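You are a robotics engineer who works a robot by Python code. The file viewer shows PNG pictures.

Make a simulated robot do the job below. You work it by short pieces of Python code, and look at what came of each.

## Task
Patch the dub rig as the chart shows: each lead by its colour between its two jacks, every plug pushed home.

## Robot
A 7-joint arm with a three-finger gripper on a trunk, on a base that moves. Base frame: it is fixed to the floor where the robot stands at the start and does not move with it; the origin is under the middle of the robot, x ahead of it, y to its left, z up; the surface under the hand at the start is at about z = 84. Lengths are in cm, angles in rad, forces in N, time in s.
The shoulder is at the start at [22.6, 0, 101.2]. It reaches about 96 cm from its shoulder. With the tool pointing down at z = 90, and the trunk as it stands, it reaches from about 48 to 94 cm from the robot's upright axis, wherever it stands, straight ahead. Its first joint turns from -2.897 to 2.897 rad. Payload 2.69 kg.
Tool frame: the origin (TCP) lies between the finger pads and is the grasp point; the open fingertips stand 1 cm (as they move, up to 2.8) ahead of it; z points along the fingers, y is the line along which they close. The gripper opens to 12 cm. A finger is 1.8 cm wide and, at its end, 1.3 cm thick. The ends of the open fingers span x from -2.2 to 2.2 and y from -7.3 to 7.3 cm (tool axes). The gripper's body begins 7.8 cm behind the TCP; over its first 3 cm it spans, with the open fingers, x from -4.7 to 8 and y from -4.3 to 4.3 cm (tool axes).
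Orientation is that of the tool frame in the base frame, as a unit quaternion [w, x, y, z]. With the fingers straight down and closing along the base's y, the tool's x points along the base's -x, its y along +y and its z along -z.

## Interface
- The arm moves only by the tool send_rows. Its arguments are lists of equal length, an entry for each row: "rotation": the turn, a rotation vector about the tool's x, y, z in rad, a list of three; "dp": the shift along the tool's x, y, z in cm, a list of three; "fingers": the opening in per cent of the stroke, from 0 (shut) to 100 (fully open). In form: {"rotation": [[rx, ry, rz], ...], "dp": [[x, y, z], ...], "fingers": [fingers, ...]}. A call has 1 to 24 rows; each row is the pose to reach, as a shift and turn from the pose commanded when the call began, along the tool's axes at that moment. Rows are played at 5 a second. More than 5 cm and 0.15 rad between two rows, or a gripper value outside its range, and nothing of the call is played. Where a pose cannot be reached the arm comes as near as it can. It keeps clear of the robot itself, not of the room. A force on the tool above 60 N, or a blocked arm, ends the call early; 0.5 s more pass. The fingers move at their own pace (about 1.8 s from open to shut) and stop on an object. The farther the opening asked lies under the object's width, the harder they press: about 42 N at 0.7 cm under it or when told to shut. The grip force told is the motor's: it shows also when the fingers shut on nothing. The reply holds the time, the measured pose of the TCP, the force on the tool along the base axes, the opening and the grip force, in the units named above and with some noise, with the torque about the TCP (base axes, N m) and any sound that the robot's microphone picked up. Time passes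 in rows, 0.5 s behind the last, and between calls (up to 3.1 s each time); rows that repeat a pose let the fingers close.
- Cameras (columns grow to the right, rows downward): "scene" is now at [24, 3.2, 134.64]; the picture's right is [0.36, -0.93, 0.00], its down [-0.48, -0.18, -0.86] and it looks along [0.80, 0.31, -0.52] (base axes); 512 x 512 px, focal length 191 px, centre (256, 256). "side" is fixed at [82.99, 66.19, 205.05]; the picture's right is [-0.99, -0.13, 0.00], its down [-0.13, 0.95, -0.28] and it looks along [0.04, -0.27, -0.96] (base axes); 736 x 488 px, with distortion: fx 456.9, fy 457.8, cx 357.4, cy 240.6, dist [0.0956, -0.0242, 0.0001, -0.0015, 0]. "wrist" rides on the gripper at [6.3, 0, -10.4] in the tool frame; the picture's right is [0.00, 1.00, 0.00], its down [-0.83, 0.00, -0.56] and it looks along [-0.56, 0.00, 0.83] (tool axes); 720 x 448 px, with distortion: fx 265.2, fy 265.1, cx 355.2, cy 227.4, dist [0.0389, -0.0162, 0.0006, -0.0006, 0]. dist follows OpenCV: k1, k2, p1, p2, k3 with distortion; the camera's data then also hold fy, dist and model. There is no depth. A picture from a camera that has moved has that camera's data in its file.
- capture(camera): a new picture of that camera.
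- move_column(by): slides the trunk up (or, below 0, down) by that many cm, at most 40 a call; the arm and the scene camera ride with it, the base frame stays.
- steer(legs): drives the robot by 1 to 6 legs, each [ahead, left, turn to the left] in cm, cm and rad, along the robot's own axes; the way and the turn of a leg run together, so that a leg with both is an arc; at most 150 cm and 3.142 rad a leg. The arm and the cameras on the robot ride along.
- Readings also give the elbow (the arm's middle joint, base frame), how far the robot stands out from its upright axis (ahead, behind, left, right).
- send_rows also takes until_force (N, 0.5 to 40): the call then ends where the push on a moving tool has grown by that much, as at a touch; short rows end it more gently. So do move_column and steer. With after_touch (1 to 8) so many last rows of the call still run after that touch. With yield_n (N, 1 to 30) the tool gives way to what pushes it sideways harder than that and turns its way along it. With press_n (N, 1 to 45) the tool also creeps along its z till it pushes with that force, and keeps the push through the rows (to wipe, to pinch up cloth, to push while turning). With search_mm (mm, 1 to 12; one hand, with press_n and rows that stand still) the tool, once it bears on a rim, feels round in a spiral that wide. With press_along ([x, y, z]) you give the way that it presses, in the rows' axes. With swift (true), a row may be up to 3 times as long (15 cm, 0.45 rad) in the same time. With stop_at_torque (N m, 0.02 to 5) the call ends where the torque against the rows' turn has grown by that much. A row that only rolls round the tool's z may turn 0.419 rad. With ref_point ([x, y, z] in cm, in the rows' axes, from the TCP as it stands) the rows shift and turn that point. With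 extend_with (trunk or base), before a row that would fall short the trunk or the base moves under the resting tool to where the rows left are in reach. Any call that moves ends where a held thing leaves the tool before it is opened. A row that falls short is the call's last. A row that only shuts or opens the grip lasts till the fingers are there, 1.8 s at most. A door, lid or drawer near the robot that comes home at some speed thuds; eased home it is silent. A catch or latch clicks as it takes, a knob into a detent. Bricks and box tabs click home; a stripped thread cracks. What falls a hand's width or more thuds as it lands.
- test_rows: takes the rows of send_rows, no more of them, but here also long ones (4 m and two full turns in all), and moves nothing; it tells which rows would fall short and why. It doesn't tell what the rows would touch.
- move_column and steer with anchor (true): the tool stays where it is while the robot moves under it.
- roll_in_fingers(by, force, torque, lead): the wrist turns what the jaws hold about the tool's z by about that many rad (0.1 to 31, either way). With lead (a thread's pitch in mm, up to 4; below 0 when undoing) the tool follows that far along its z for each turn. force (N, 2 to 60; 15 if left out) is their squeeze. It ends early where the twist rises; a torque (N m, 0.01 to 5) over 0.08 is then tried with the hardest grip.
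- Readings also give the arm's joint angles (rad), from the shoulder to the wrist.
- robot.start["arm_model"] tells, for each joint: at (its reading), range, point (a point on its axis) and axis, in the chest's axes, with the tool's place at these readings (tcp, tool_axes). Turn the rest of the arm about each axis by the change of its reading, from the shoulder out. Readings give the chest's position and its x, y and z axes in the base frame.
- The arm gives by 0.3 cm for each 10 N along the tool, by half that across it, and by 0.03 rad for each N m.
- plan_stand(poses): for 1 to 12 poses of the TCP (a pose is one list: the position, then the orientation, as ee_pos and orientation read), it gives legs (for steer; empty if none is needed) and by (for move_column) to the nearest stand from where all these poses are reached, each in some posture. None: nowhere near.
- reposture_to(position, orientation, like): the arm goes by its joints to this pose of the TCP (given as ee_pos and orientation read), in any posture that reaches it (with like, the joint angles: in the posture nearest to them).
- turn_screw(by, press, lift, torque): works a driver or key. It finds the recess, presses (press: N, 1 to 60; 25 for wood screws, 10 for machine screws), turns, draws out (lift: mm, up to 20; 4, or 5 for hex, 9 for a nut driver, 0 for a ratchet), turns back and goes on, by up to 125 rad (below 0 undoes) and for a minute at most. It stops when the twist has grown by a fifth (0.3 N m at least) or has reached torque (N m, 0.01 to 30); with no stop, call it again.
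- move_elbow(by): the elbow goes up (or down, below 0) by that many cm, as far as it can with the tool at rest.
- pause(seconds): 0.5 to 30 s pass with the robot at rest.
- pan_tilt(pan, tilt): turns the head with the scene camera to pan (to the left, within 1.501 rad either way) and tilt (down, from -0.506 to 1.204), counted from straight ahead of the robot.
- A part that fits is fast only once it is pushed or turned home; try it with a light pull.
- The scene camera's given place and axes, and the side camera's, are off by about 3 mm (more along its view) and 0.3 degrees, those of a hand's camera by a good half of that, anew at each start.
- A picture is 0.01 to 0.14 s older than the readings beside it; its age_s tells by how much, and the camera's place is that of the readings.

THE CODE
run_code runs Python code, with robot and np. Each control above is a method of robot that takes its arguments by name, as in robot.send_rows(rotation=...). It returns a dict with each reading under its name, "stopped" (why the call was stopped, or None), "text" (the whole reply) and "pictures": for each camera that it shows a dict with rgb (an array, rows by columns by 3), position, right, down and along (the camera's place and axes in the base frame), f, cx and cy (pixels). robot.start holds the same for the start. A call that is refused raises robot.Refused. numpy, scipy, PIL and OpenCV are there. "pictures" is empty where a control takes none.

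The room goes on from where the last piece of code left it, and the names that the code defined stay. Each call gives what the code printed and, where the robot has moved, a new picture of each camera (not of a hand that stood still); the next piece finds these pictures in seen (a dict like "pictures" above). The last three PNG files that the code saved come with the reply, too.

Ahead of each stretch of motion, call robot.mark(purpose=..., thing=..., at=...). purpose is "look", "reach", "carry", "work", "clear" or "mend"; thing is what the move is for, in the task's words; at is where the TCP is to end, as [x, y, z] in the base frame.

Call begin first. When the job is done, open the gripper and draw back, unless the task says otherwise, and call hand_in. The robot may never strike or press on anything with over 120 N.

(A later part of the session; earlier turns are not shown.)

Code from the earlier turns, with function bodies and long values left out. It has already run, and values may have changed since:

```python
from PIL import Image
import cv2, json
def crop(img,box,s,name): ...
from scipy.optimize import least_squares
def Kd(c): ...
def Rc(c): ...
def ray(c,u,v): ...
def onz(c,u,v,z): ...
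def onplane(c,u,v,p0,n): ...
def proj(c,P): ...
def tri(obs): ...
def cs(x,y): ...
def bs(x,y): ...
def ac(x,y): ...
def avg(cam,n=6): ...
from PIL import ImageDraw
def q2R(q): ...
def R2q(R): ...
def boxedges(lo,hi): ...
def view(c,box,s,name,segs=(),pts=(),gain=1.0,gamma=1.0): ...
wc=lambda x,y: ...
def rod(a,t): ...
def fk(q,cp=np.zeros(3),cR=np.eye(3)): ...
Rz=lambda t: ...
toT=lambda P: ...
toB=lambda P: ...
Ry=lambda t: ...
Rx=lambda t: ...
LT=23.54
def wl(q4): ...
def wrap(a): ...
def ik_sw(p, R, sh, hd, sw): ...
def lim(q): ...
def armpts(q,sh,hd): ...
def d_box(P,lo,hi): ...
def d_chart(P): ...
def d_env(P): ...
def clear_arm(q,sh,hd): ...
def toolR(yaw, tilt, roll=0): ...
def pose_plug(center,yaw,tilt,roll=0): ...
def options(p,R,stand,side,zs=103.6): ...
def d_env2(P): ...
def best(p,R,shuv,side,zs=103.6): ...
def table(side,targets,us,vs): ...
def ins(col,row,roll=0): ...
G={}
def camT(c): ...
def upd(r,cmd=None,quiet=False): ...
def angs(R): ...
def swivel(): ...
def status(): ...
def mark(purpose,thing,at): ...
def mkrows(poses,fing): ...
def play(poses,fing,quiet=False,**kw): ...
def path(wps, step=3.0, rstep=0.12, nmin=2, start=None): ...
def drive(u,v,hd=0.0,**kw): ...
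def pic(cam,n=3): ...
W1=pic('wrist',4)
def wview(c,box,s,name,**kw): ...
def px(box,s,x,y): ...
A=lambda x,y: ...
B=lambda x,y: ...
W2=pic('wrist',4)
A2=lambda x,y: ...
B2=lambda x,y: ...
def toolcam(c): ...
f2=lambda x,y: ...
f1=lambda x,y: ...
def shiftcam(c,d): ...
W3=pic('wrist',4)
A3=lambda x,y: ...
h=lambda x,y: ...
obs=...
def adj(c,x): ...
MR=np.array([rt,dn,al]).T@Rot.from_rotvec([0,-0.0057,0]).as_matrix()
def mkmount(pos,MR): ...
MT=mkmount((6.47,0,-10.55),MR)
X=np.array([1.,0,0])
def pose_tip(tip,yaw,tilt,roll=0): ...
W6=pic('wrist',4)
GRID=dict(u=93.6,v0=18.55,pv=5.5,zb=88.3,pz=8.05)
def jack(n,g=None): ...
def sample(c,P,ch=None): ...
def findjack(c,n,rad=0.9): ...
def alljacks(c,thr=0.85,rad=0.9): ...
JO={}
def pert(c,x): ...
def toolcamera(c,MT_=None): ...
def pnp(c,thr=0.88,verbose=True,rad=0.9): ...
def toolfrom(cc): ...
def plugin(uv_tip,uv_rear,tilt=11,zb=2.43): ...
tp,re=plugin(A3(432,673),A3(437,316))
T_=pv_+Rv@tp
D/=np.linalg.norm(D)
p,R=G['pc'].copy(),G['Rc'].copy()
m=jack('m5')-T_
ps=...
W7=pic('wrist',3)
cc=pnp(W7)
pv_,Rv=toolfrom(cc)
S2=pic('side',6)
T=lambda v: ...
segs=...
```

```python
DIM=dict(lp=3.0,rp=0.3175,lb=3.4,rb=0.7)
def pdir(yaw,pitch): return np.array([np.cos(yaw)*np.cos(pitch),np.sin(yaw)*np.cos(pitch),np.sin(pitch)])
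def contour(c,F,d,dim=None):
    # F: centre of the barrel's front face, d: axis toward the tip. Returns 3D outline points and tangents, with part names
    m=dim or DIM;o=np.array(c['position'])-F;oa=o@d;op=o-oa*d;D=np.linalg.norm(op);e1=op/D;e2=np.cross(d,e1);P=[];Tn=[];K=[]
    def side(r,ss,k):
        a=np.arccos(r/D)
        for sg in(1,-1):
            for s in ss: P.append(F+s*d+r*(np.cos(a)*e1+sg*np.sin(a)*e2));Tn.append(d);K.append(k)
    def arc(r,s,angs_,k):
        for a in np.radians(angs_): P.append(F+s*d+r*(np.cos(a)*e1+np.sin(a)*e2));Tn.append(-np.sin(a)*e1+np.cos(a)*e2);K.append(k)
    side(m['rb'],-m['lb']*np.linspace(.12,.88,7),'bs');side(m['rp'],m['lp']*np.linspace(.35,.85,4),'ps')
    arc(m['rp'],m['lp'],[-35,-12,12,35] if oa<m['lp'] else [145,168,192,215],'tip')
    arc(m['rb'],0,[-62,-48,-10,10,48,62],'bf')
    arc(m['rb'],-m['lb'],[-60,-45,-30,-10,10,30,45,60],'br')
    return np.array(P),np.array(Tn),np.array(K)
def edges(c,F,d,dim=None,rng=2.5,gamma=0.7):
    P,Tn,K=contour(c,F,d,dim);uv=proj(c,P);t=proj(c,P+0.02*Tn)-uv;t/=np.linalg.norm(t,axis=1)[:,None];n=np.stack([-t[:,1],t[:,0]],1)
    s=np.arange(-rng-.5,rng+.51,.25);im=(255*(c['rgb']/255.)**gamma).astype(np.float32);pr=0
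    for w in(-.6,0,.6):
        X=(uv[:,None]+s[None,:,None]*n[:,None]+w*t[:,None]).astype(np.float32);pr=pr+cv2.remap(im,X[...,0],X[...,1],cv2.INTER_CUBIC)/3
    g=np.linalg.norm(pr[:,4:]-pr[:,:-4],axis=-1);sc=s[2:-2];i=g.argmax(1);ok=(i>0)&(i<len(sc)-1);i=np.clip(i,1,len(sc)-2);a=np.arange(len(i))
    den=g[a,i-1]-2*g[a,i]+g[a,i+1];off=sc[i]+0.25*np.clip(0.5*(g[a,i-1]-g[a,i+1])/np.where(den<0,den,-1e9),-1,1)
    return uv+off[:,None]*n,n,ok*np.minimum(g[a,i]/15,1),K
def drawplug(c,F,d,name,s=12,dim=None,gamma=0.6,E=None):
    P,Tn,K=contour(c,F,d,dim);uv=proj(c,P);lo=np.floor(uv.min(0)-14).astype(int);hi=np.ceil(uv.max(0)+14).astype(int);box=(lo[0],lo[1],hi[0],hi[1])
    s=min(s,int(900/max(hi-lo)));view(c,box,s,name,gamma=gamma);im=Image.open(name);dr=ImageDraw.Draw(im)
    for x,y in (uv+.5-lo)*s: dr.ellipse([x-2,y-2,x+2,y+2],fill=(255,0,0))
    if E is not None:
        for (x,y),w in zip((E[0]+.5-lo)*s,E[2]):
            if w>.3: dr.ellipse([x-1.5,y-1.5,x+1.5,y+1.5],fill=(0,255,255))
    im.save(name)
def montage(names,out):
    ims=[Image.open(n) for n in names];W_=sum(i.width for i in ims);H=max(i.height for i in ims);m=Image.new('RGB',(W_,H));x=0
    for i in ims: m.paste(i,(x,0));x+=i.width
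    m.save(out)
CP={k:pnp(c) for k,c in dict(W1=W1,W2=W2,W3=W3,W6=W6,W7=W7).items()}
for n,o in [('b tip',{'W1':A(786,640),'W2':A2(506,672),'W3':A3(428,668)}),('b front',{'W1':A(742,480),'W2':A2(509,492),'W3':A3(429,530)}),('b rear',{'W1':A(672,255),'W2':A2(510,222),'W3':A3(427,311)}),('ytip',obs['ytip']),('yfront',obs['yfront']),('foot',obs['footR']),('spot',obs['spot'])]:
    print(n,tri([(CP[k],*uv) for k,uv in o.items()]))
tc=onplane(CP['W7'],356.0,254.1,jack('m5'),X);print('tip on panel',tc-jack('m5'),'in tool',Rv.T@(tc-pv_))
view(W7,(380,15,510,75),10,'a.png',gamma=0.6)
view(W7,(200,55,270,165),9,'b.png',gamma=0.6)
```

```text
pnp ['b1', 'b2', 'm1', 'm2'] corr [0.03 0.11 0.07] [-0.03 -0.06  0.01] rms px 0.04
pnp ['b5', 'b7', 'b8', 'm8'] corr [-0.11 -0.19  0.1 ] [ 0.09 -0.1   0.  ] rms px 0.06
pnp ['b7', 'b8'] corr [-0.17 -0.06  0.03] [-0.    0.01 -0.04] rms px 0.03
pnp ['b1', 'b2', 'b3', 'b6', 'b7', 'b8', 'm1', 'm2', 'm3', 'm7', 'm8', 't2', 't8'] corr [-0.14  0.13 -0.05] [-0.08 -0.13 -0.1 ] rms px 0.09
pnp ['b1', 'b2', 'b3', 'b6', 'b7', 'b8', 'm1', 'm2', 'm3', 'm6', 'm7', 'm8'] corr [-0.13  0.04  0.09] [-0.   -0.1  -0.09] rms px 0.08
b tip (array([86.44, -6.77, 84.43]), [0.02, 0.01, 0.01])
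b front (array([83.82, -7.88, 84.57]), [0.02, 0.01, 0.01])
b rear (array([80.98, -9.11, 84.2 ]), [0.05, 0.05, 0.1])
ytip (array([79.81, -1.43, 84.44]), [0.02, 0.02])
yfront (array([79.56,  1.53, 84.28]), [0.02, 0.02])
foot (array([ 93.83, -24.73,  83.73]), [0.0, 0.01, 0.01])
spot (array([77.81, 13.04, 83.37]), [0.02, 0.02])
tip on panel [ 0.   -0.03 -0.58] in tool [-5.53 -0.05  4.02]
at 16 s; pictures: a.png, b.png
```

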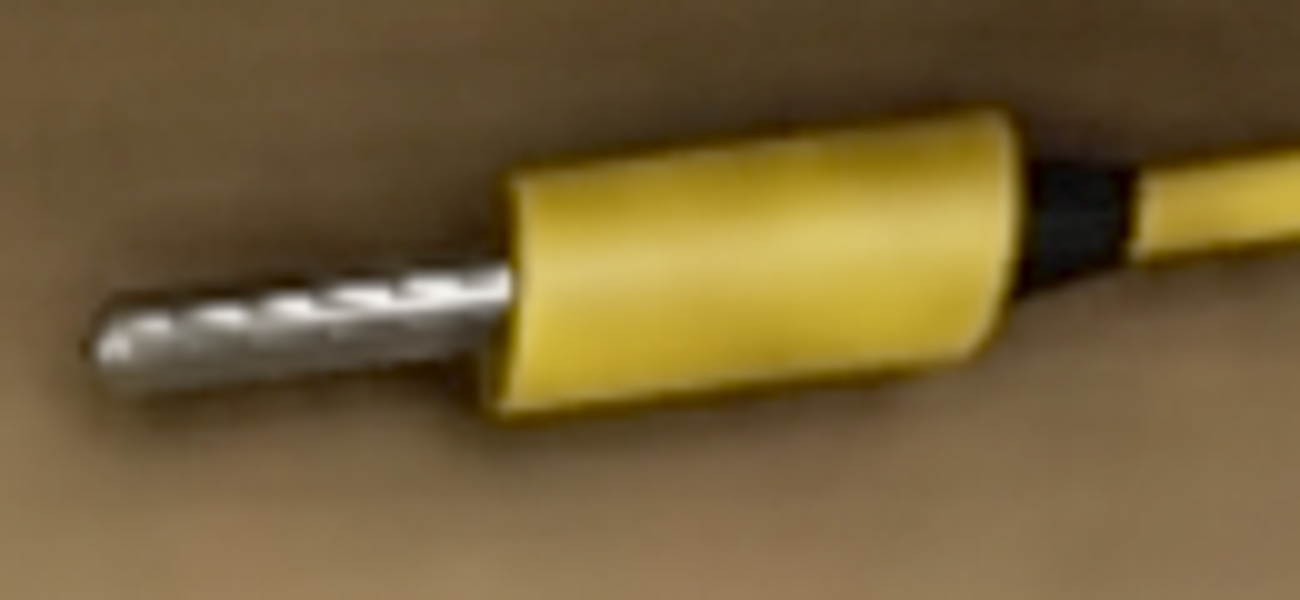

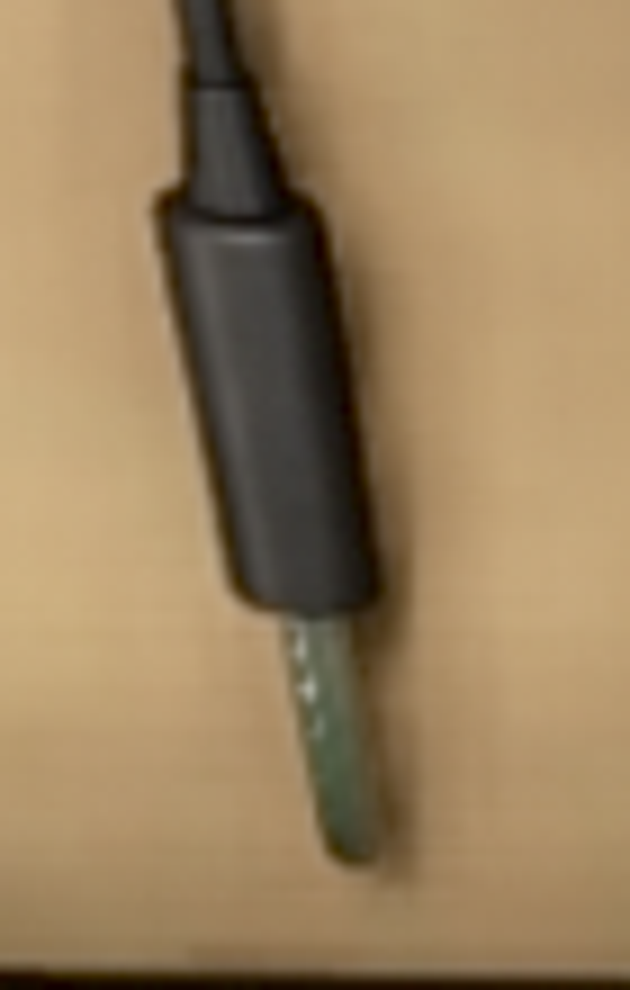

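```python
def contour(c,F,d,dim=None):
    m=dim or DIM;o=np.array(c['position'])-F;oa=o@d;op=o-oa*d;D=np.linalg.norm(op);e1=op/D;e2=np.cross(d,e1);P=[];Tn=[];K=[]
    def side(r,ss,k):
        a=np.arccos(r/D)
        for sg in(1,-1):
            for s in ss: P.append(F+s*d+r*(np.cos(a)*e1+sg*np.sin(a)*e2));Tn.append(d);K.append(k)
    def arc(r,s,angs_,k):
        for a in np.radians(angs_): P.append(F+s*d+r*(np.cos(a)*e1+np.sin(a)*e2));Tn.append(-np.sin(a)*e1+np.cos(a)*e2);K.append(k)
    side(m['rb'],-m['lb']*np.linspace(.12,.88,7),'bs');side(m['rp'],m['lp']*np.linspace(.35,.82,4),'ps')
    Cc=F+(m['lp']-m['rp'])*d;v=Cc-c['position'];v/=np.linalg.norm(v);f=d-v*(d@v);f/=np.linalg.norm(f)
    for a in np.radians([-40,-20,0,20,40]): P.append(Cc+m['rp']*(np.cos(a)*f+np.sin(a)*e2));Tn.append(-np.sin(a)*f+np.cos(a)*e2);K.append('tip')
    arc(m['rb']-.03,-.03,[-62,-48,-10,10,48,62],'bf')
    arc(m['rb']-.04,-m['lb']+.04,[-55,-40,-25,-10,10,25,40,55],'br')
    return np.array(P),np.array(Tn),np.array(K)
def fitplug(cs_,x0,dim=None,freedim=False,prior=None,it=4,skip=(),rng=3):
    x=np.array(list(x0)+([(dim or DIM)[k] for k in('lp','rp','lb','rb')] if freedim else []),float)
    gd=lambda x:dict(zip(('lp','rp','lb','rb'),x[5:])) if freedim else (dim or DIM)
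    for k in range(it):
        E=[edges(c,x[:3],pdir(*x[3:5]),gd(x),rng=rng if k<2 else 1.5) for c in cs_]
        def res(y):
            out=[]
            for c,(uv,n,w,K) in zip(cs_,E):
                P=contour(c,y[:3],pdir(*y[3:5]),gd(y))[0];out.append(((proj(c,P)-uv)*n).sum(1)*w*~np.isin(K,skip)/0.3)
            if prior: out.append(np.atleast_1d(prior(y)))
            return np.concatenate(out)
        s=least_squares(res,x,loss='soft_l1',f_scale=1.0);x=s.x
    try: sd=np.sqrt(np.diag(np.linalg.inv(s.jac.T@s.jac)))
    except Exception: sd=None
    return x,sd,E,0.3*np.sqrt(np.mean(s.fun**2))
x,sd,E,rms=fitplug([CP['W1'],CP['W2'],CP['W3']],[83.9,-7.85,84.4,0.40,0],freedim=True);print('black2',x,np.degrees(x[3:5]),sd,rms)
dm=dict(zip(('lp','rp','lb','rb'),x[5:]))
for i,k in enumerate(('W2','W3')): drawplug(CP[k],x[:3],pdir(*x[3:5]),f't{i}.png',dim=dm,E=E[i+1])
montage(['t0.png','t1.png'],'a.png')
x,sd,E,rms=fitplug([CP['W2'],CP['W3']],[79.56,1.53,84.4,np.radians(-85),0],freedim=True);print('yellow2',x,np.degrees(x[3:5]),sd,rms)
dm=dict(zip(('lp','rp','lb','rb'),x[5:]));drawplug(CP['W3'],x[:3],pdir(*x[3:5]),'b.png',dim=dm,E=E[1])
F=onz(CP['W7'],*px((380,15),10,510,290),84.4)
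x,sd,E,rms=fitplug([CP['W7'],CP['W6']],[*F,np.radians(-84),0],freedim=True,prior=lambda y:[(y[2]-84.4)/.05,y[4]/.02]);print('yellow1',x,np.degrees(x[3:5]),sd,rms)
dm=dict(zip(('lp','rp','lb','rb'),x[5:]));drawplug(CP['W7'],x[:3],pdir(*x[3:5]),'c.png',dim=dm,E=E[0])
print(toolfrom(CP['W3'])[0],angs(toolfrom(CP['W3'])[1]))
```

```text
black2 [84.07 -7.78 84.29  0.41  0.    2.95  0.31  3.45  0.69] [23.32  0.14] [0.02 0.01 0.03 0.   0.01 0.04 0.01 0.03 0.  ] 0.24619334608023602
yellow2 [79.55  1.3  84.47 -1.45  0.04  2.86  0.2   3.57  0.72] [-83.33   2.38] [0.01 0.04 0.03 0.01 0.01 0.02 0.01 0.05 0.01] 0.4794274570279268
yellow1 [83.74  1.81 84.4  -1.45 -0.    2.86  0.23  3.45  0.7 ] [-82.85  -0.13] [0.01 0.02 0.05 0.   0.02 0.02 0.01 0.02 0.01] 0.27786565296815563
[80.97 -9.03 87.18] [23.42 10.94 -0.36]
at 16 s; pictures: a.png, b.png, c.png
```

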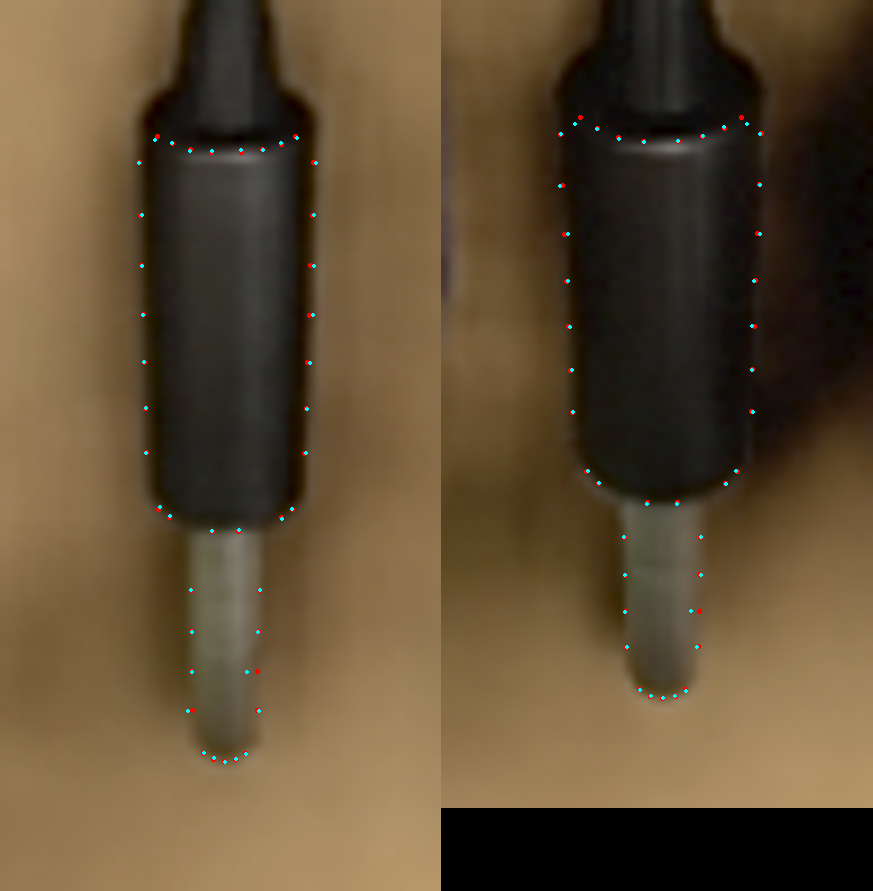

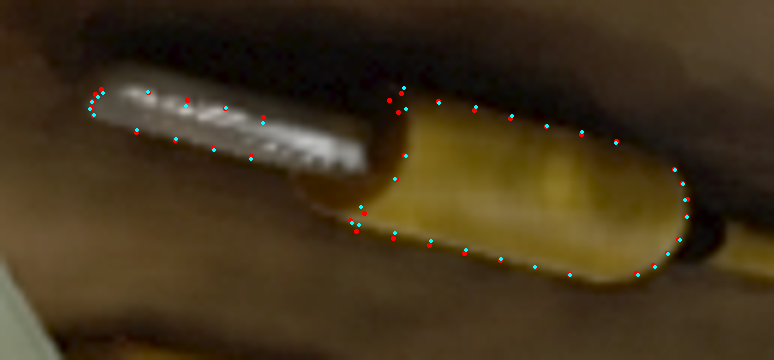

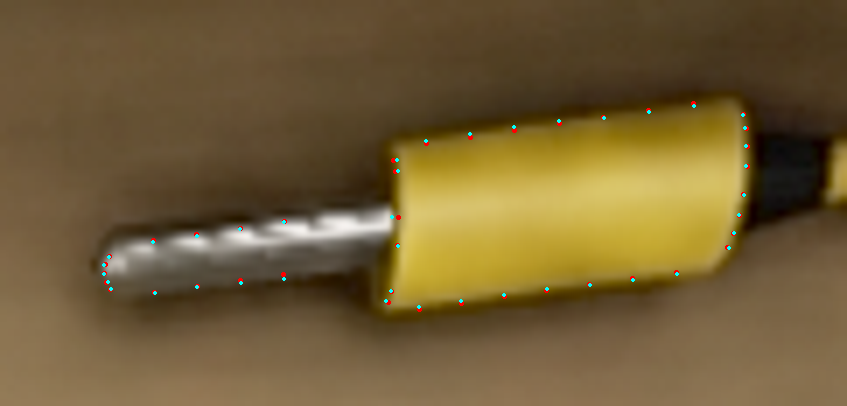

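```python
DIM.update(lp=2.97,rp=0.31,lb=3.46,rb=0.695)
MT=mkmount((6.66,0,-10.95),MR)
def fixcam(c):
    d=dict(c);R=Rc(c).T@Rc(MT);d['position']=c['position']+R@np.array([0.43,0.06,-0.51]);return d
V=dict(W1=W1,W2=W2,W3=W3,W6=W6,W7=W7);JO['W7']=alljacks(W7)
def res(x):
    g=dict(u=x[0],v0=x[1],pv=5.6,zb=x[2],pz=8.2);out=[]
    for i,(k,c) in enumerate(V.items()):
        e=x[4+6*i:10+6*i];cc=pert(fixcam(c),e);out+=[e[:3]/0.08,e[3:]/0.002]
        for n,f in JO[k].items():
            J=jack(n,g);J[0]+=x[3]*J[1];out.append((proj(cc,J)-f[0])/0.2)
    return np.concatenate(out)
s=least_squares(res,np.r_[93.6,18.5,88.3,0,np.zeros(6*len(V))]);print(np.round(s.x[:4],4).tolist(),2*s.cost);print(np.round(s.x[4:].reshape(-1,6)*[1,1,1,57,57,57],2))
GRID.update(u=s.x[0],v0=s.x[1],zb=s.x[2])
_pic=pic
def pic(cam,n=3):
    c=_pic(cam,n);return fixcam(c) if cam=='wrist' else c
CP={k:pnp(fixcam(c),verbose=False) for k,c in V.items()}
x,sd,E,rms=fitplug([CP['W1'],CP['W2'],CP['W3']],[83.65,-7.85,84.75,0.40,0]);print('black2',x,np.degrees(x[3:5]),rms)
p3,R3=toolfrom(CP['W3']);print('tool',p3,angs(R3),'F in tool',R3.T@(x[:3]-p3),R3.T@pdir(*x[3:5]))
# in-hand fit in a frame where the tool has the pick tilt and yaw 0
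def handcam(c,tilt):
    R=toolR(0,np.radians(tilt));d=dict(c);d.update(position=R@MT['position'],right=R@MT['right'],down=R@MT['down'],along=R@MT['along']);return d,R
def inhand(c,tilt,F0,zsd=0.05,psd=0.03,name=None,skip=()):
    hc,R=handcam(c,tilt);Fw=R@F0
    x,sd,E,rms=fitplug([hc],[*Fw,0,0],prior=lambda y:[(y[2]-Fw[2])/zsd,y[4]/psd],skip=skip)
    if name: drawplug(hc,x[:3],pdir(*x[3:5]),name,E=E[0])
    print('in hand: F',R.T@x[:3],'yaw,pitch',np.degrees(x[3:5]),'dz',round(x[2]-Fw[2],2),'rms',round(rms,2))
    return R.T@x[:3],R.T@pdir(*x[3:5])
Fh,dh=inhand(W6,11,R3.T@(x[:3]-p3),name='a.png')
pv_,Rv=toolfrom(CP['W7']);print('tool',pv_,angs(Rv),'apex-jack',pv_+Rv@(Fh+DIM['lp']*dh)-jack('m5'),'dir',np.round(Rv@dh,3).tolist())
```

```text
[93.5583, 18.9817, 88.4756, -0.0014] 21.24948540067996
[[ 0.02  0.01 -0.02 -0.04 -0.01 -0.01]
 [ 0.01 -0.04  0.06  0.05 -0.11  0.  ]
 [-0.03  0.05 -0.01  0.01  0.02  0.03]
 [-0.    0.03 -0.08 -0.08 -0.12 -0.  ]
 [ 0.   -0.05  0.05 -0.01 -0.09 -0.01]]
black2 [83.68 -7.79 84.66  0.41 -0.  ] [23.34 -0.08] 0.23990991043537724
tool [80.8  -8.95 87.21] [23.46 10.94 -0.37] F in tool [-2.56 -0.1   3.09] [-0.98 -0.    0.19]
in hand: F [-2.7  -0.04  3.13] yaw,pitch [-0.58 -0.43] dz -0.01 rms 0.29
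tool [87.62 -3.46 98.61] [ 0.6  11.17 -0.12] apex-jack [ 0.29 -0.04 -0.62] dir [1.0, 0.0, -0.005]
at 16 s; pictures: a.png
```

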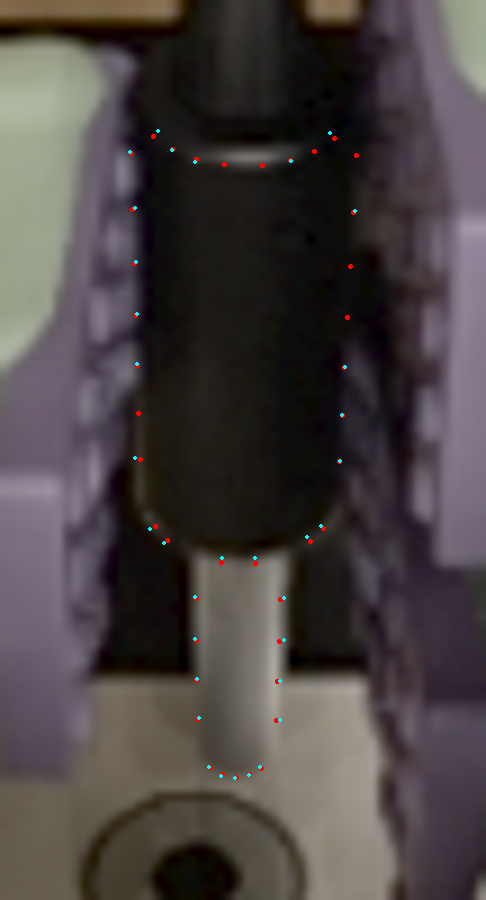

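```python
p,R=G['pc'].copy(),G['Rc'].copy()
o=np.array([0,0.04,0.42])
ps=[(p+[-0.15,0,0.1],R),(p+[-0.12,0,0]+o,R),(p+[-0.05,0,0]+o,R)]+[(p+[x,0,0]+o,R) for x in np.r_[np.arange(0.1,0.8,0.15),np.arange(0.95,2.3,0.25)]]
r=play(ps,0,until_force=6.0)
W8=pic('wrist',3);cc=pnp(W8);pv_,Rv=toolfrom(cc);print('tool by panel',pv_,angs(Rv),'apex-jack',pv_+Rv@(Fh+DIM['lp']*dh)-jack('m5'))
view(W8,(320,170,395,290),9,'a.png',gamma=0.6)
```

```text
t=19.2 stop=stopped in row 14: the force on the tool changed by as much as was asked; the commanded pose now lies on the row's line, as far along as the tool got p=[89.61 -3.58 99.09] ang=[ 0.2  10.8   0.09] err=[0. 0. 0.] w=1.4 gf=42.3 F=[1.55 0.32 1.1 ] M=[-0.01 -0.07 -0.01]
   q=[ 0.61  1.94 -1.38  1.56 -1.36  1.65 -2.15] sw=-82 E=[ 63.57 -31.48 114.74] W=[ 85.08  -3.42 122.39] sh=[ 34.33 -14.99 101.27] hd=-0.004 clr=6.7
    {"joints allow a turn about the tool's z of": [5.236, -0.873], 'stopped in row 14': "the force on the tool changed by as much as was asked; the commanded pose now lies on the row's line, as far along as the tool got"}
pnp ['b1', 'b2', 'b3', 'b4', 'b6', 'b7', 'b8', 'm1', 'm2', 'm3', 'm6', 'm7', 'm8'] corr [ 0.02  0.12 -0.01] [-0.   -0.14 -0.06] rms px 0.06
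tool by panel [89.5  -3.42 99.06] [ 0.57 10.97 -0.07] apex-jack [ 2.16 -0.01 -0.2 ]
at 19 s; pictures: scene, wrist, side, a.png
```

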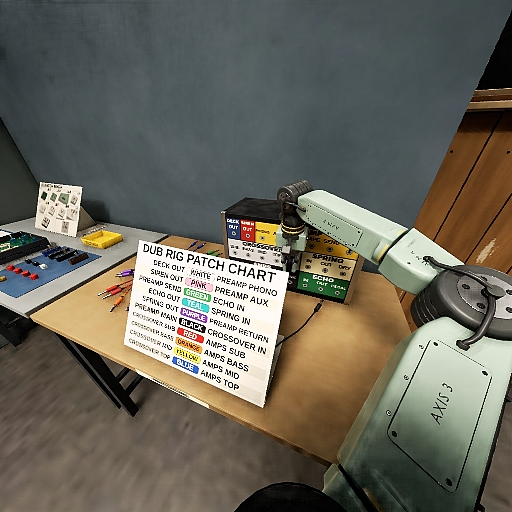

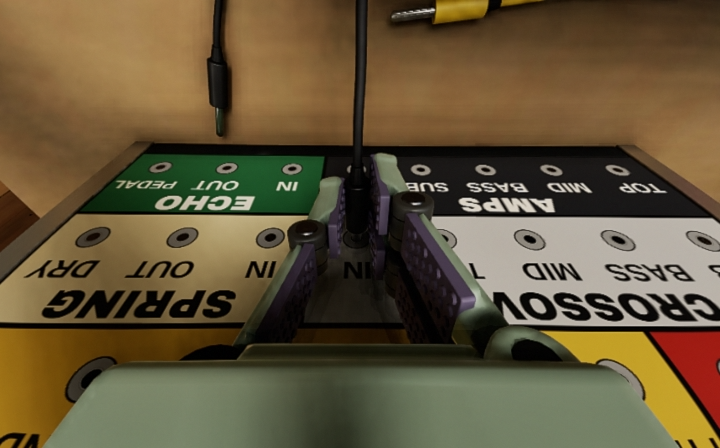

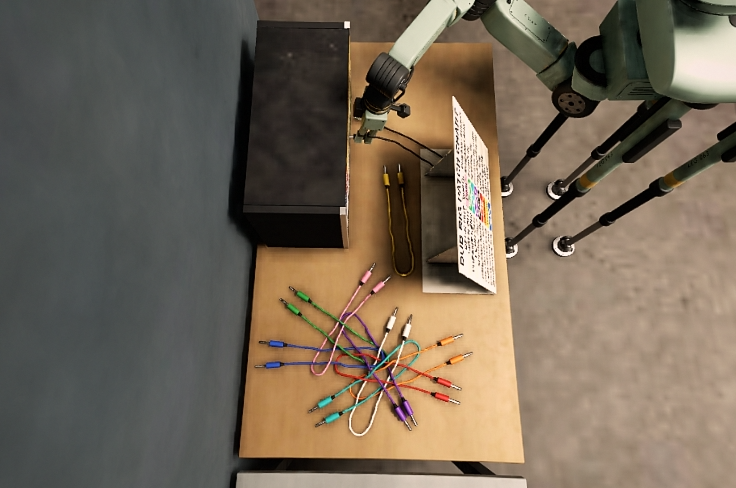

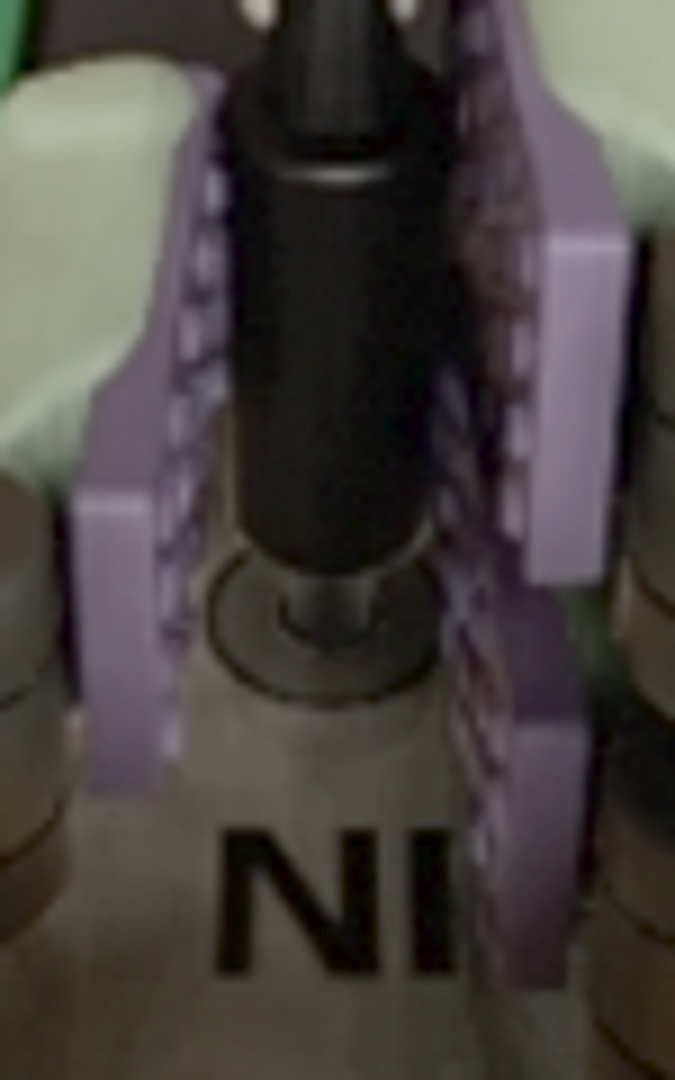

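```python
p,R=G['pc'].copy(),G['Rc'].copy()
ps=[(p+[x,0,0.03],R) for x in np.arange(0.2,1.61,0.175)]
r=play(ps,0,until_force=22.0);print(r['text'])
W9=pic('wrist',3);cc=pnp(W9);pv_,Rv=toolfrom(cc);print('tool by panel',pv_,angs(Rv),'apex-jack',pv_+Rv@(Fh+DIM['lp']*dh)-jack('m5'))
view(W9,(320,170,395,290),9,'a.png',gamma=0.5)
view(pic('side',4),(335,90,405,160),13,'b.png',gamma=0.6)
```

```text
t=21.4 stop=None p=[90.65 -3.49 99.05] ang=[ 0.2  10.8   0.09] err=[-0.56  0.1  -0.07] w=1.4 gf=41.7 F=[-13.2   -1.75  -3.9 ] M=[ 0.03 -0.04 -0.11]
   q=[ 0.59  1.93 -1.4   1.51 -1.37  1.65 -2.18] sw=-82 E=[ 63.93 -30.83 114.58] W=[ 86.26  -3.45 122.34] sh=[ 34.26 -14.99 101.29] hd=-0.004 clr=5.9
    {"joints allow a turn about the tool's z of": [5.236, -0.698], 'heard': 'snap'}
time_s: 21.4
ee_pos: [90.42, 7.3, 99.05]
orientation: [0.094, -0.061, 0.994, 0.005]
wrist_force: [-12.9, -3.3, -3.9]
ft_torque: [0.03, -0.04, -0.11]
width: 1.4
grasp_force: 41.7
joint angles: [0.59, 1.932, -1.398, 1.51, -1.37, 1.649, -2.183]
elbow: [67.21, -22.85, 114.35]
joints allow a turn about the tool's z of: [5.236, -0.698]
trunk travel left (down, up): [-58.9, 2.5]
robot x, y, heading: [13.39, -13.39, 0.115]
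stands out: [81.8, 30.6, 30.6, 30.6]
chest position: [25.86, -11.96, 101.28]
chest axes: [[0.9934, 0.1147, 0.0008], [-0.1147, 0.9934, 0.0], [-0.0007, -0.0001, 1.0]]
head pan, tilt: [0.365, 0.545]
heard: snap
pnp ['b1', 'b2', 'b3', 'b4', 'b6', 'b7', 'b8', 'm2', 'm3', 'm4', 'm6', 'm7', 'm8', 't3', 't7'] corr [ 0.12 -0.01 -0.09] [ 0.06 -0.24 -0.24] rms px 0.1
tool by panel [90.62 -3.42 99.06] [ 0.51 10.95 -0.06] apex-jack [ 3.27 -0.01 -0.2 ]
at 21 s; pictures: scene, wrist, side, a.png, b.png
```

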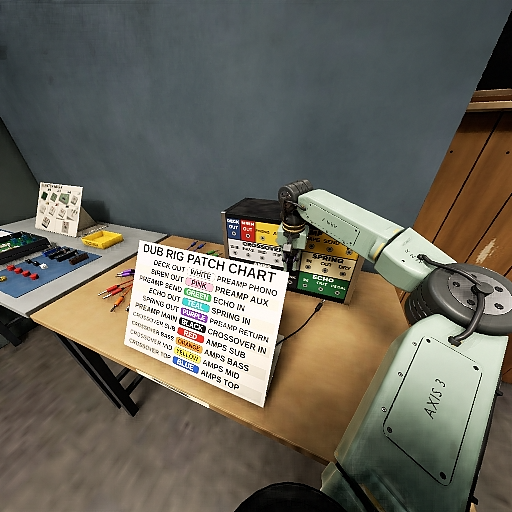

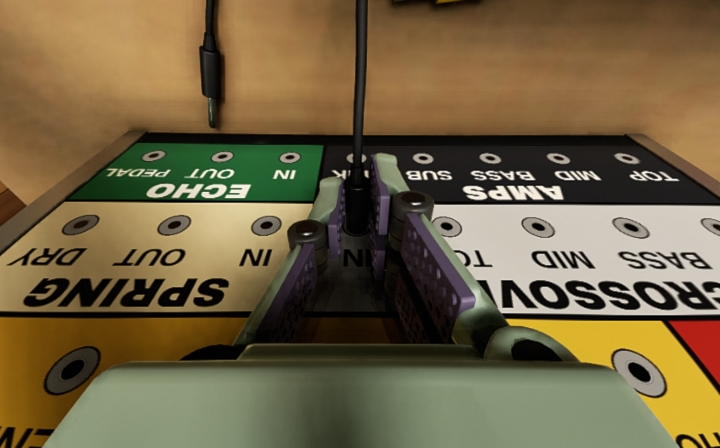

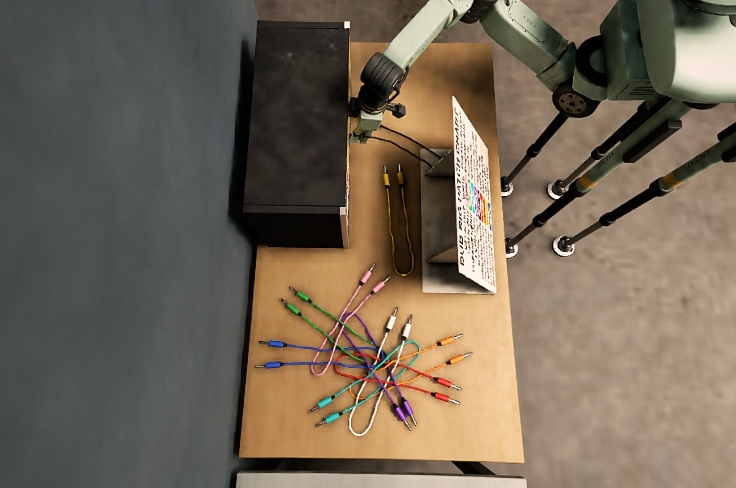

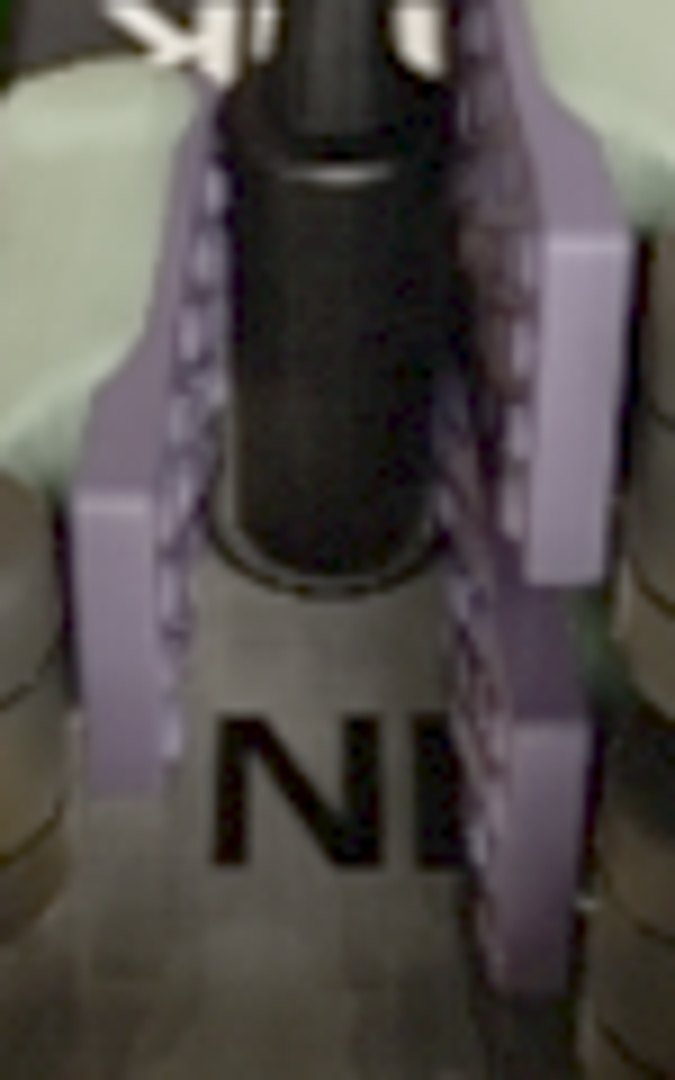

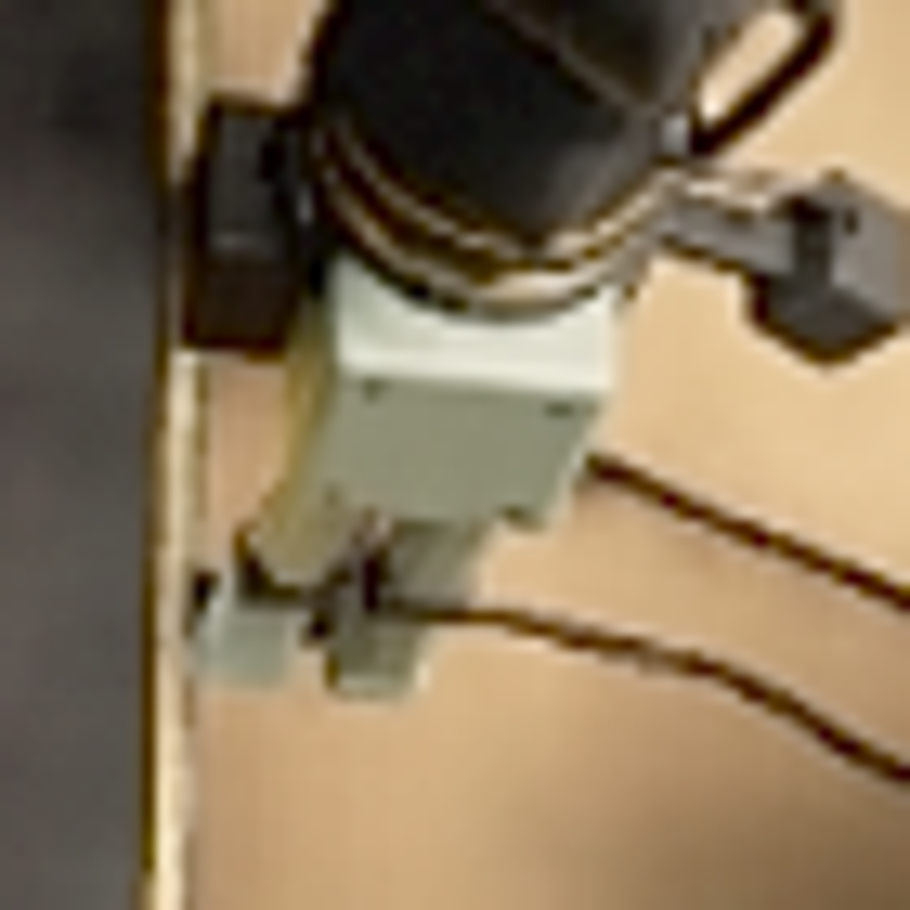

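```python
p,R=G['pc'].copy(),G['Rc'].copy()
ps=[(p+[-0.4,0,-0.04],R)]+[(p+[-0.66,0,-0.06],R)]*3
r=play(ps,0)
W10=pic('wrist',3);cc=pnp(W10);pv_,Rv=toolfrom(cc);print('tool by panel',pv_,angs(Rv),'apex-jack',pv_+Rv@(Fh+DIM['lp']*dh)-jack('m5'))
F=onz(cc,216,94,84.66)
x,sd,E,rms=fitplug([cc],[*F,0.0,0],prior=lambda y:[(y[2]-84.66)/.03,y[4]/.02]);print(x,np.degrees(x[3:5]),rms);drawplug(cc,x[:3],pdir(*x[3:5]),'a.png',E=E[0])
view(camT(avg('side',3)),(330,90,480,200),7,'b.png',gamma=0.7)
```

```text
t=22.4 stop=None p=[90.61 -3.51 99.  ] ang=[ 0.22 11.28 -0.11] err=[ 0.07  0.07 -0.06] w=1.4 gf=42.3 F=[6.39 0.34 0.8 ] M=[ 0.   -0.13  0.03]
   q=[ 0.6   1.93 -1.39  1.53 -1.38  1.64 -2.18] sw=-82 E=[ 63.96 -31.16 114.5 ] W=[ 86.07  -3.59 122.23] sh=[ 34.45 -15.02 101.2 ] hd=-0.004 clr=5.9
    {'mean force': [4.94, 2.12, -0.22], "joints allow a turn about the tool's z of": [5.236, -0.698]}
pnp ['b1', 'b2', 'b3', 'b4', 'b6', 'b7', 'b8', 'm2', 'm3', 'm4', 'm6', 'm7', 'm8', 't3', 't7'] corr [ 0.07 -0.15 -0.04] [-0.05 -0.08 -0.11] rms px 0.1
tool by panel [90.59 -3.44 99.01] [ 0.68 11.54 -0.22] apex-jack [ 3.27 -0.01 -0.18]
[ 90.25 -15.19  84.66   0.02   0.11] [1.39 6.14] 0.5678228352377448
at 22 s; pictures: scene, wrist, side, a.png, b.png
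```

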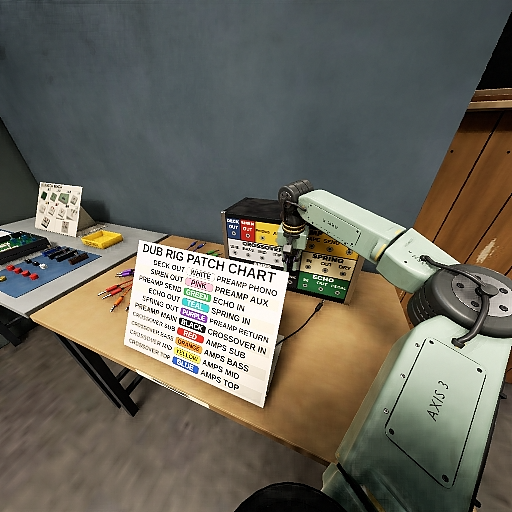

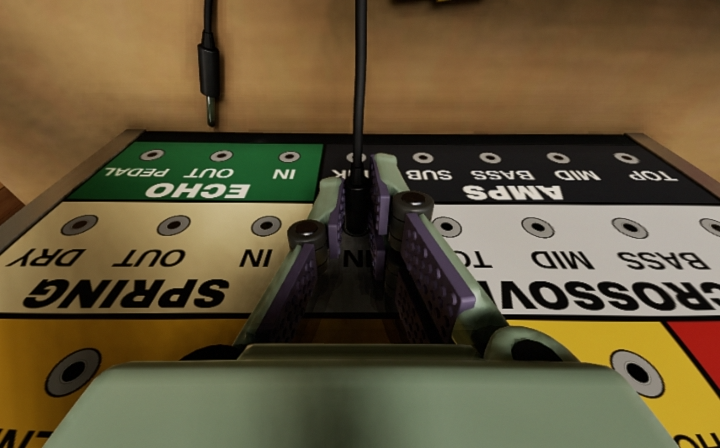

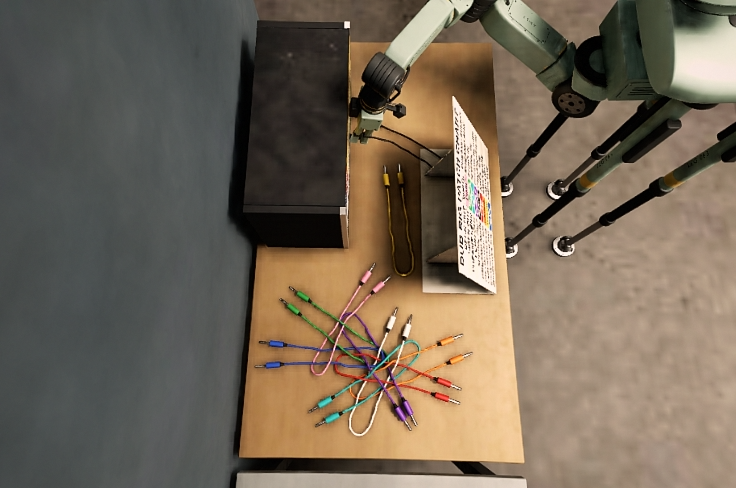

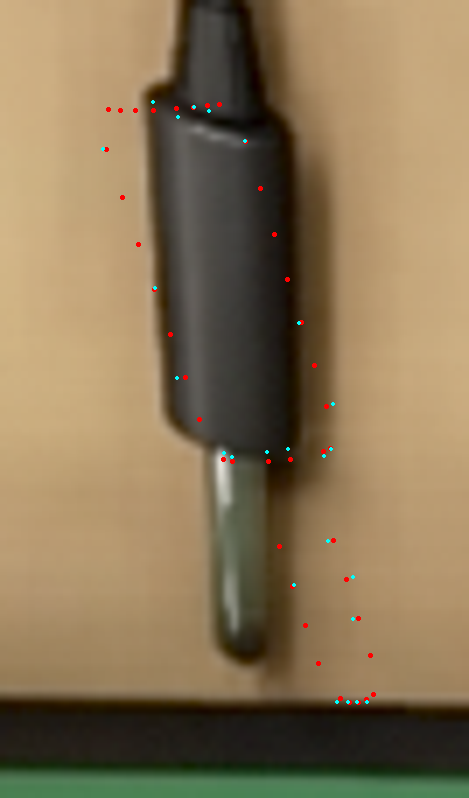

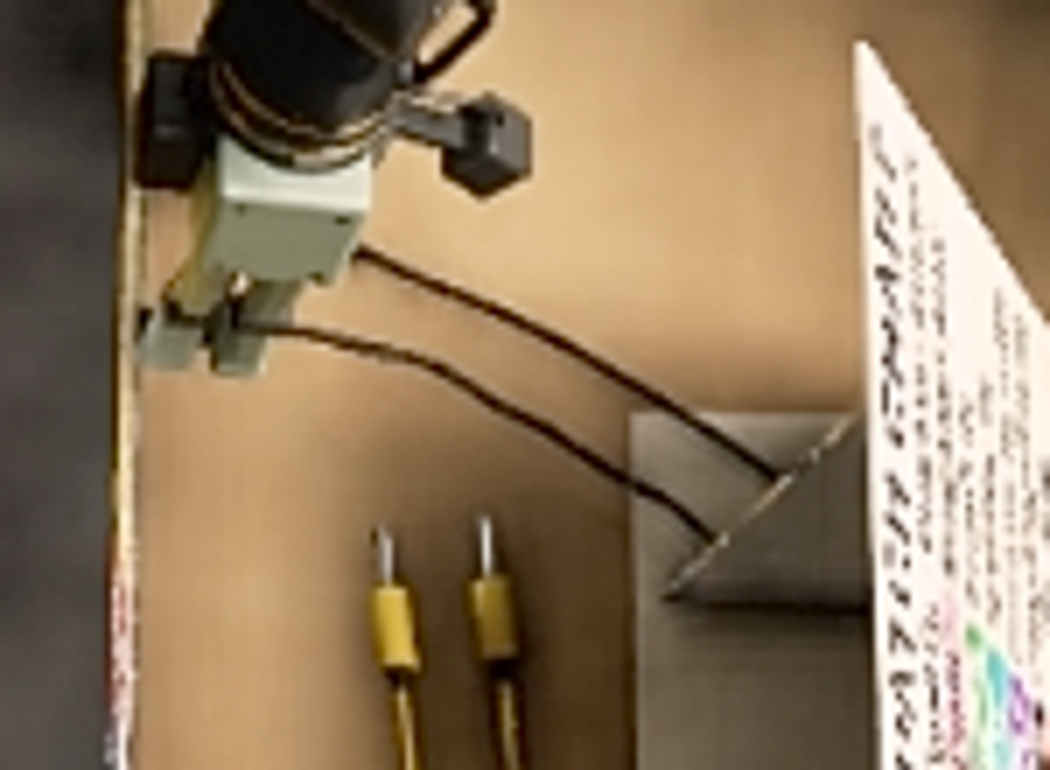

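```python
ZP=84.66
def coarse(c,F,yaw,rad=1.0,dy=25,z=None):
    im=cv2.GaussianBlur((255*(c['rgb']/255.)**0.7).astype(np.float32),(0,0),0.8)
    gx=cv2.Sobel(im,cv2.CV_32F,1,0)/8;gy=cv2.Sobel(im,cv2.CV_32F,0,1)/8;best_=(-1,)
    k=np.arange(-rad,rad+.01,0.1);a,b=np.meshgrid(k,k);off=np.stack([a.ravel(),b.ravel(),0*a.ravel()],1)
    for y in yaw+np.radians(np.arange(-dy,dy+.1,2.5)):
        d=pdir(y,0);F0=np.array(F)-0.5*d*0
        P,Tn,K=contour(c,F0,d);uv0=proj(c,P);t=proj(c,P+.02*Tn)-uv0;t/=np.linalg.norm(t,axis=1)[:,None]
        uv=proj(c,(P[None]+off[:,None]).reshape(-1,3)).reshape(len(off),-1,2).astype(np.float32)
        g=cv2.remap(gx,uv[...,0],uv[...,1],cv2.INTER_LINEAR)*(-t[:,1])[None,:,None]+cv2.remap(gy,uv[...,0],uv[...,1],cv2.INTER_LINEAR)*t[:,0][None,:,None]
        sc=np.sqrt(np.linalg.norm(g,axis=-1)).mean(1);i=sc.argmax()
        if sc[i]>best_[0]: best_=(sc[i],F0+off[i],y)
    return best_[1],best_[2]
def locate(c,F,yawdeg,rad=1.0,dy=20,name='a.png',zsd=.03,psd=.03,cs_=None):
    F=np.array([F[0],F[1],ZP if len(F)<3 else F[2]]);z0=F[2];F,y=coarse(c,F,np.radians(yawdeg),rad,dy)
    x,sd,E,rms=fitplug([c]+(cs_ or []),[*F,y,0],prior=lambda y:[(y[2]-z0)/zsd,y[4]/psd],rng=2)
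    if name: drawplug(c,x[:3],pdir(*x[3:5]),name,E=E[0])
    print('plug F',x[:3],'yaw,pitch',np.degrees(x[3:5]),'rms',round(rms,2));return x[:3],float(np.degrees(x[3]))
F,yaw=locate(cc,onz(cc,211,92,ZP),-15)
FPRE=np.array([-2.56,0,3.09])
def pickpose(F,yaw,tilt=11):
    R=toolR(np.radians(yaw),np.radians(tilt));p=np.array(F)-R@FPRE;p[2]=87.13;return p,R
pg,Rg=pickpose(F,yaw);print(pg)
```

```text
plug F [ 90.03 -15.61  84.67] yaw,pitch [-19.15  -0.33] rms 0.29
[ 87.1  -14.59  87.13]
at 22 s; pictures: a.png
```

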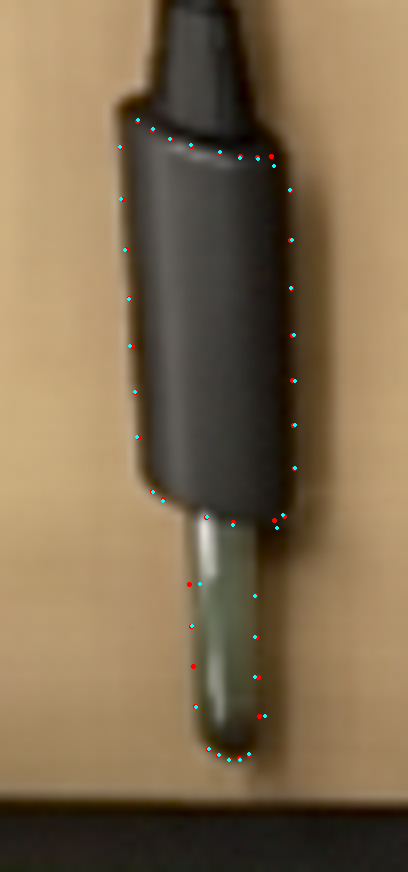

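```python
def boxpts(lo,hi,st=0.7):
    ax=[np.linspace(a,b,max(2,int((b-a)/st)+1)) for a,b in zip(lo,hi)];P=np.stack(np.meshgrid(*ax),-1).reshape(-1,3)
    return P[((np.abs(P-lo)<1e-6)|(np.abs(P-hi)<1e-6)).any(1)]
def handpts(w):
    k=w/2+1.22;P=[boxpts((-4.7,-1.4,-12.4),(-2.2,1.4,-8.6)),boxpts((-2.3,-4.4,-13.2),(2.3,4.4,-8.0)),boxpts((5.2,-1.5,-13),(8.1,1.5,-9.3)),
      boxpts((-2.2,w/2,-1.5),(2.2,w/2+1.3,2.75)),boxpts((-.9,-w/2-1.3,-1.5),(.9,-w/2,2.75)),boxpts((-2.3,k-.9,-3.2),(2.3,k+.9,-1.5)),boxpts((-1,-k-.9,-3.2),(1,-k+.9,-1.5))]
    for t in np.linspace(0,1,7):
        y=k+(2.9-k)*t;z=-3-5*t;P+=[boxpts((-2.2,y-.9,z),(2.2,y+.8,z+.1)),boxpts((-.9,-y-.8,z),(.9,-y+.9,z+.1))]
    a=np.linspace(0,6.28,24);P+=[np.stack([3.6*np.cos(a),3.6*np.sin(a),0*a+z],1) for z in np.arange(-20,-13,1.)]
    return np.vstack(P)
SEATED=['m5']
def clear_hand(p,R,w=1.4,skip=()):
    P=p+handpts(w)@R.T
    o={'rig':d_box(P,(93.5,-24.8,84),(116,23,113.2)).min(),'chart':d_chart(P).min()}
    for n in SEATED:
        if n in skip: continue
        J=jack(n);s=np.clip(J[0]-P[:,0],0,4.0);o[n]=np.linalg.norm(P-(J-s[:,None]*X),axis=1).min()-0.7
    return o
def check(ps,w=1.4,skip=()):
    o={}
    for i,(p,R) in enumerate(ps):
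        for k,v in clear_hand(p,R,w,skip).items():
            if k not in o or v<o[k][0]: o[k]=(round(float(v),1),i)
    o['wrist-chart']=round(float(min(d_chart(p-LT*R[:,2]) for p,R in ps)),1)
    print('n',len(ps),{k:v for k,v in o.items() if k=='wrist-chart' or v[0]<6})
p,R=G['pc'].copy(),G['Rc'].copy();a0=angs(R)
ps=path([(p+[-0.8,0,2.0],a0),(p+[-3.2,-5,1.5],(-8,11,0)),(pg+[-0.2,0,7],(yaw,11,0)),(pg+[0,0,2.6],(yaw,11,0))],step=2.6)
check(ps,3.2)
mark('clear','black lead, first plug',p+[-0.8,0,2])
r=play([(p+[0.08,0,0],R)],27,quiet=True)
mark('reach','black lead, second plug',pg)
r=play(ps,27)
Wh=pic('wrist',3);cc=pnp(Wh);F,yaw=locate(Wh,F,yaw);pg,Rg=pickpose(F,yaw);print(pg)
```

```text
n 10 {'rig': (0.2, 0), 'm5': (0.8, 0), 'wrist-chart': 15.0}
t=26.0 stop=None p=[ 87.02 -14.31  89.81] ang=[-19.17  11.32   0.05] err=[-0.08  0.28  0.08] w=3.21 gf=0.1 F=[-0.1   0.82 -0.2 ] M=[ 0.02 -0.02  0.01]
   q=[ 0.9   1.84 -1.48  1.82 -1.48  1.54 -1.87] sw=-81 E=[ 58.66 -39.99 111.09] W=[ 82.7  -13.02 112.85] sh=[ 34.41 -15.04 101.2 ] hd=-0.004 clr=5.0
    {"joints allow a turn about the tool's z of": [4.887, -1.047]}
pnp ['b4', 'b5', 'b7', 'b8'] corr [0.05 0.07 0.03] [-0.05 -0.01 -0.1 ] rms px 0.05
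plug F [ 90.03 -15.66  84.66] yaw,pitch [-18.87   1.11] rms 0.18
[ 87.1  -14.65  87.13]
at 26 s; pictures: scene, wrist, side, a.png
```

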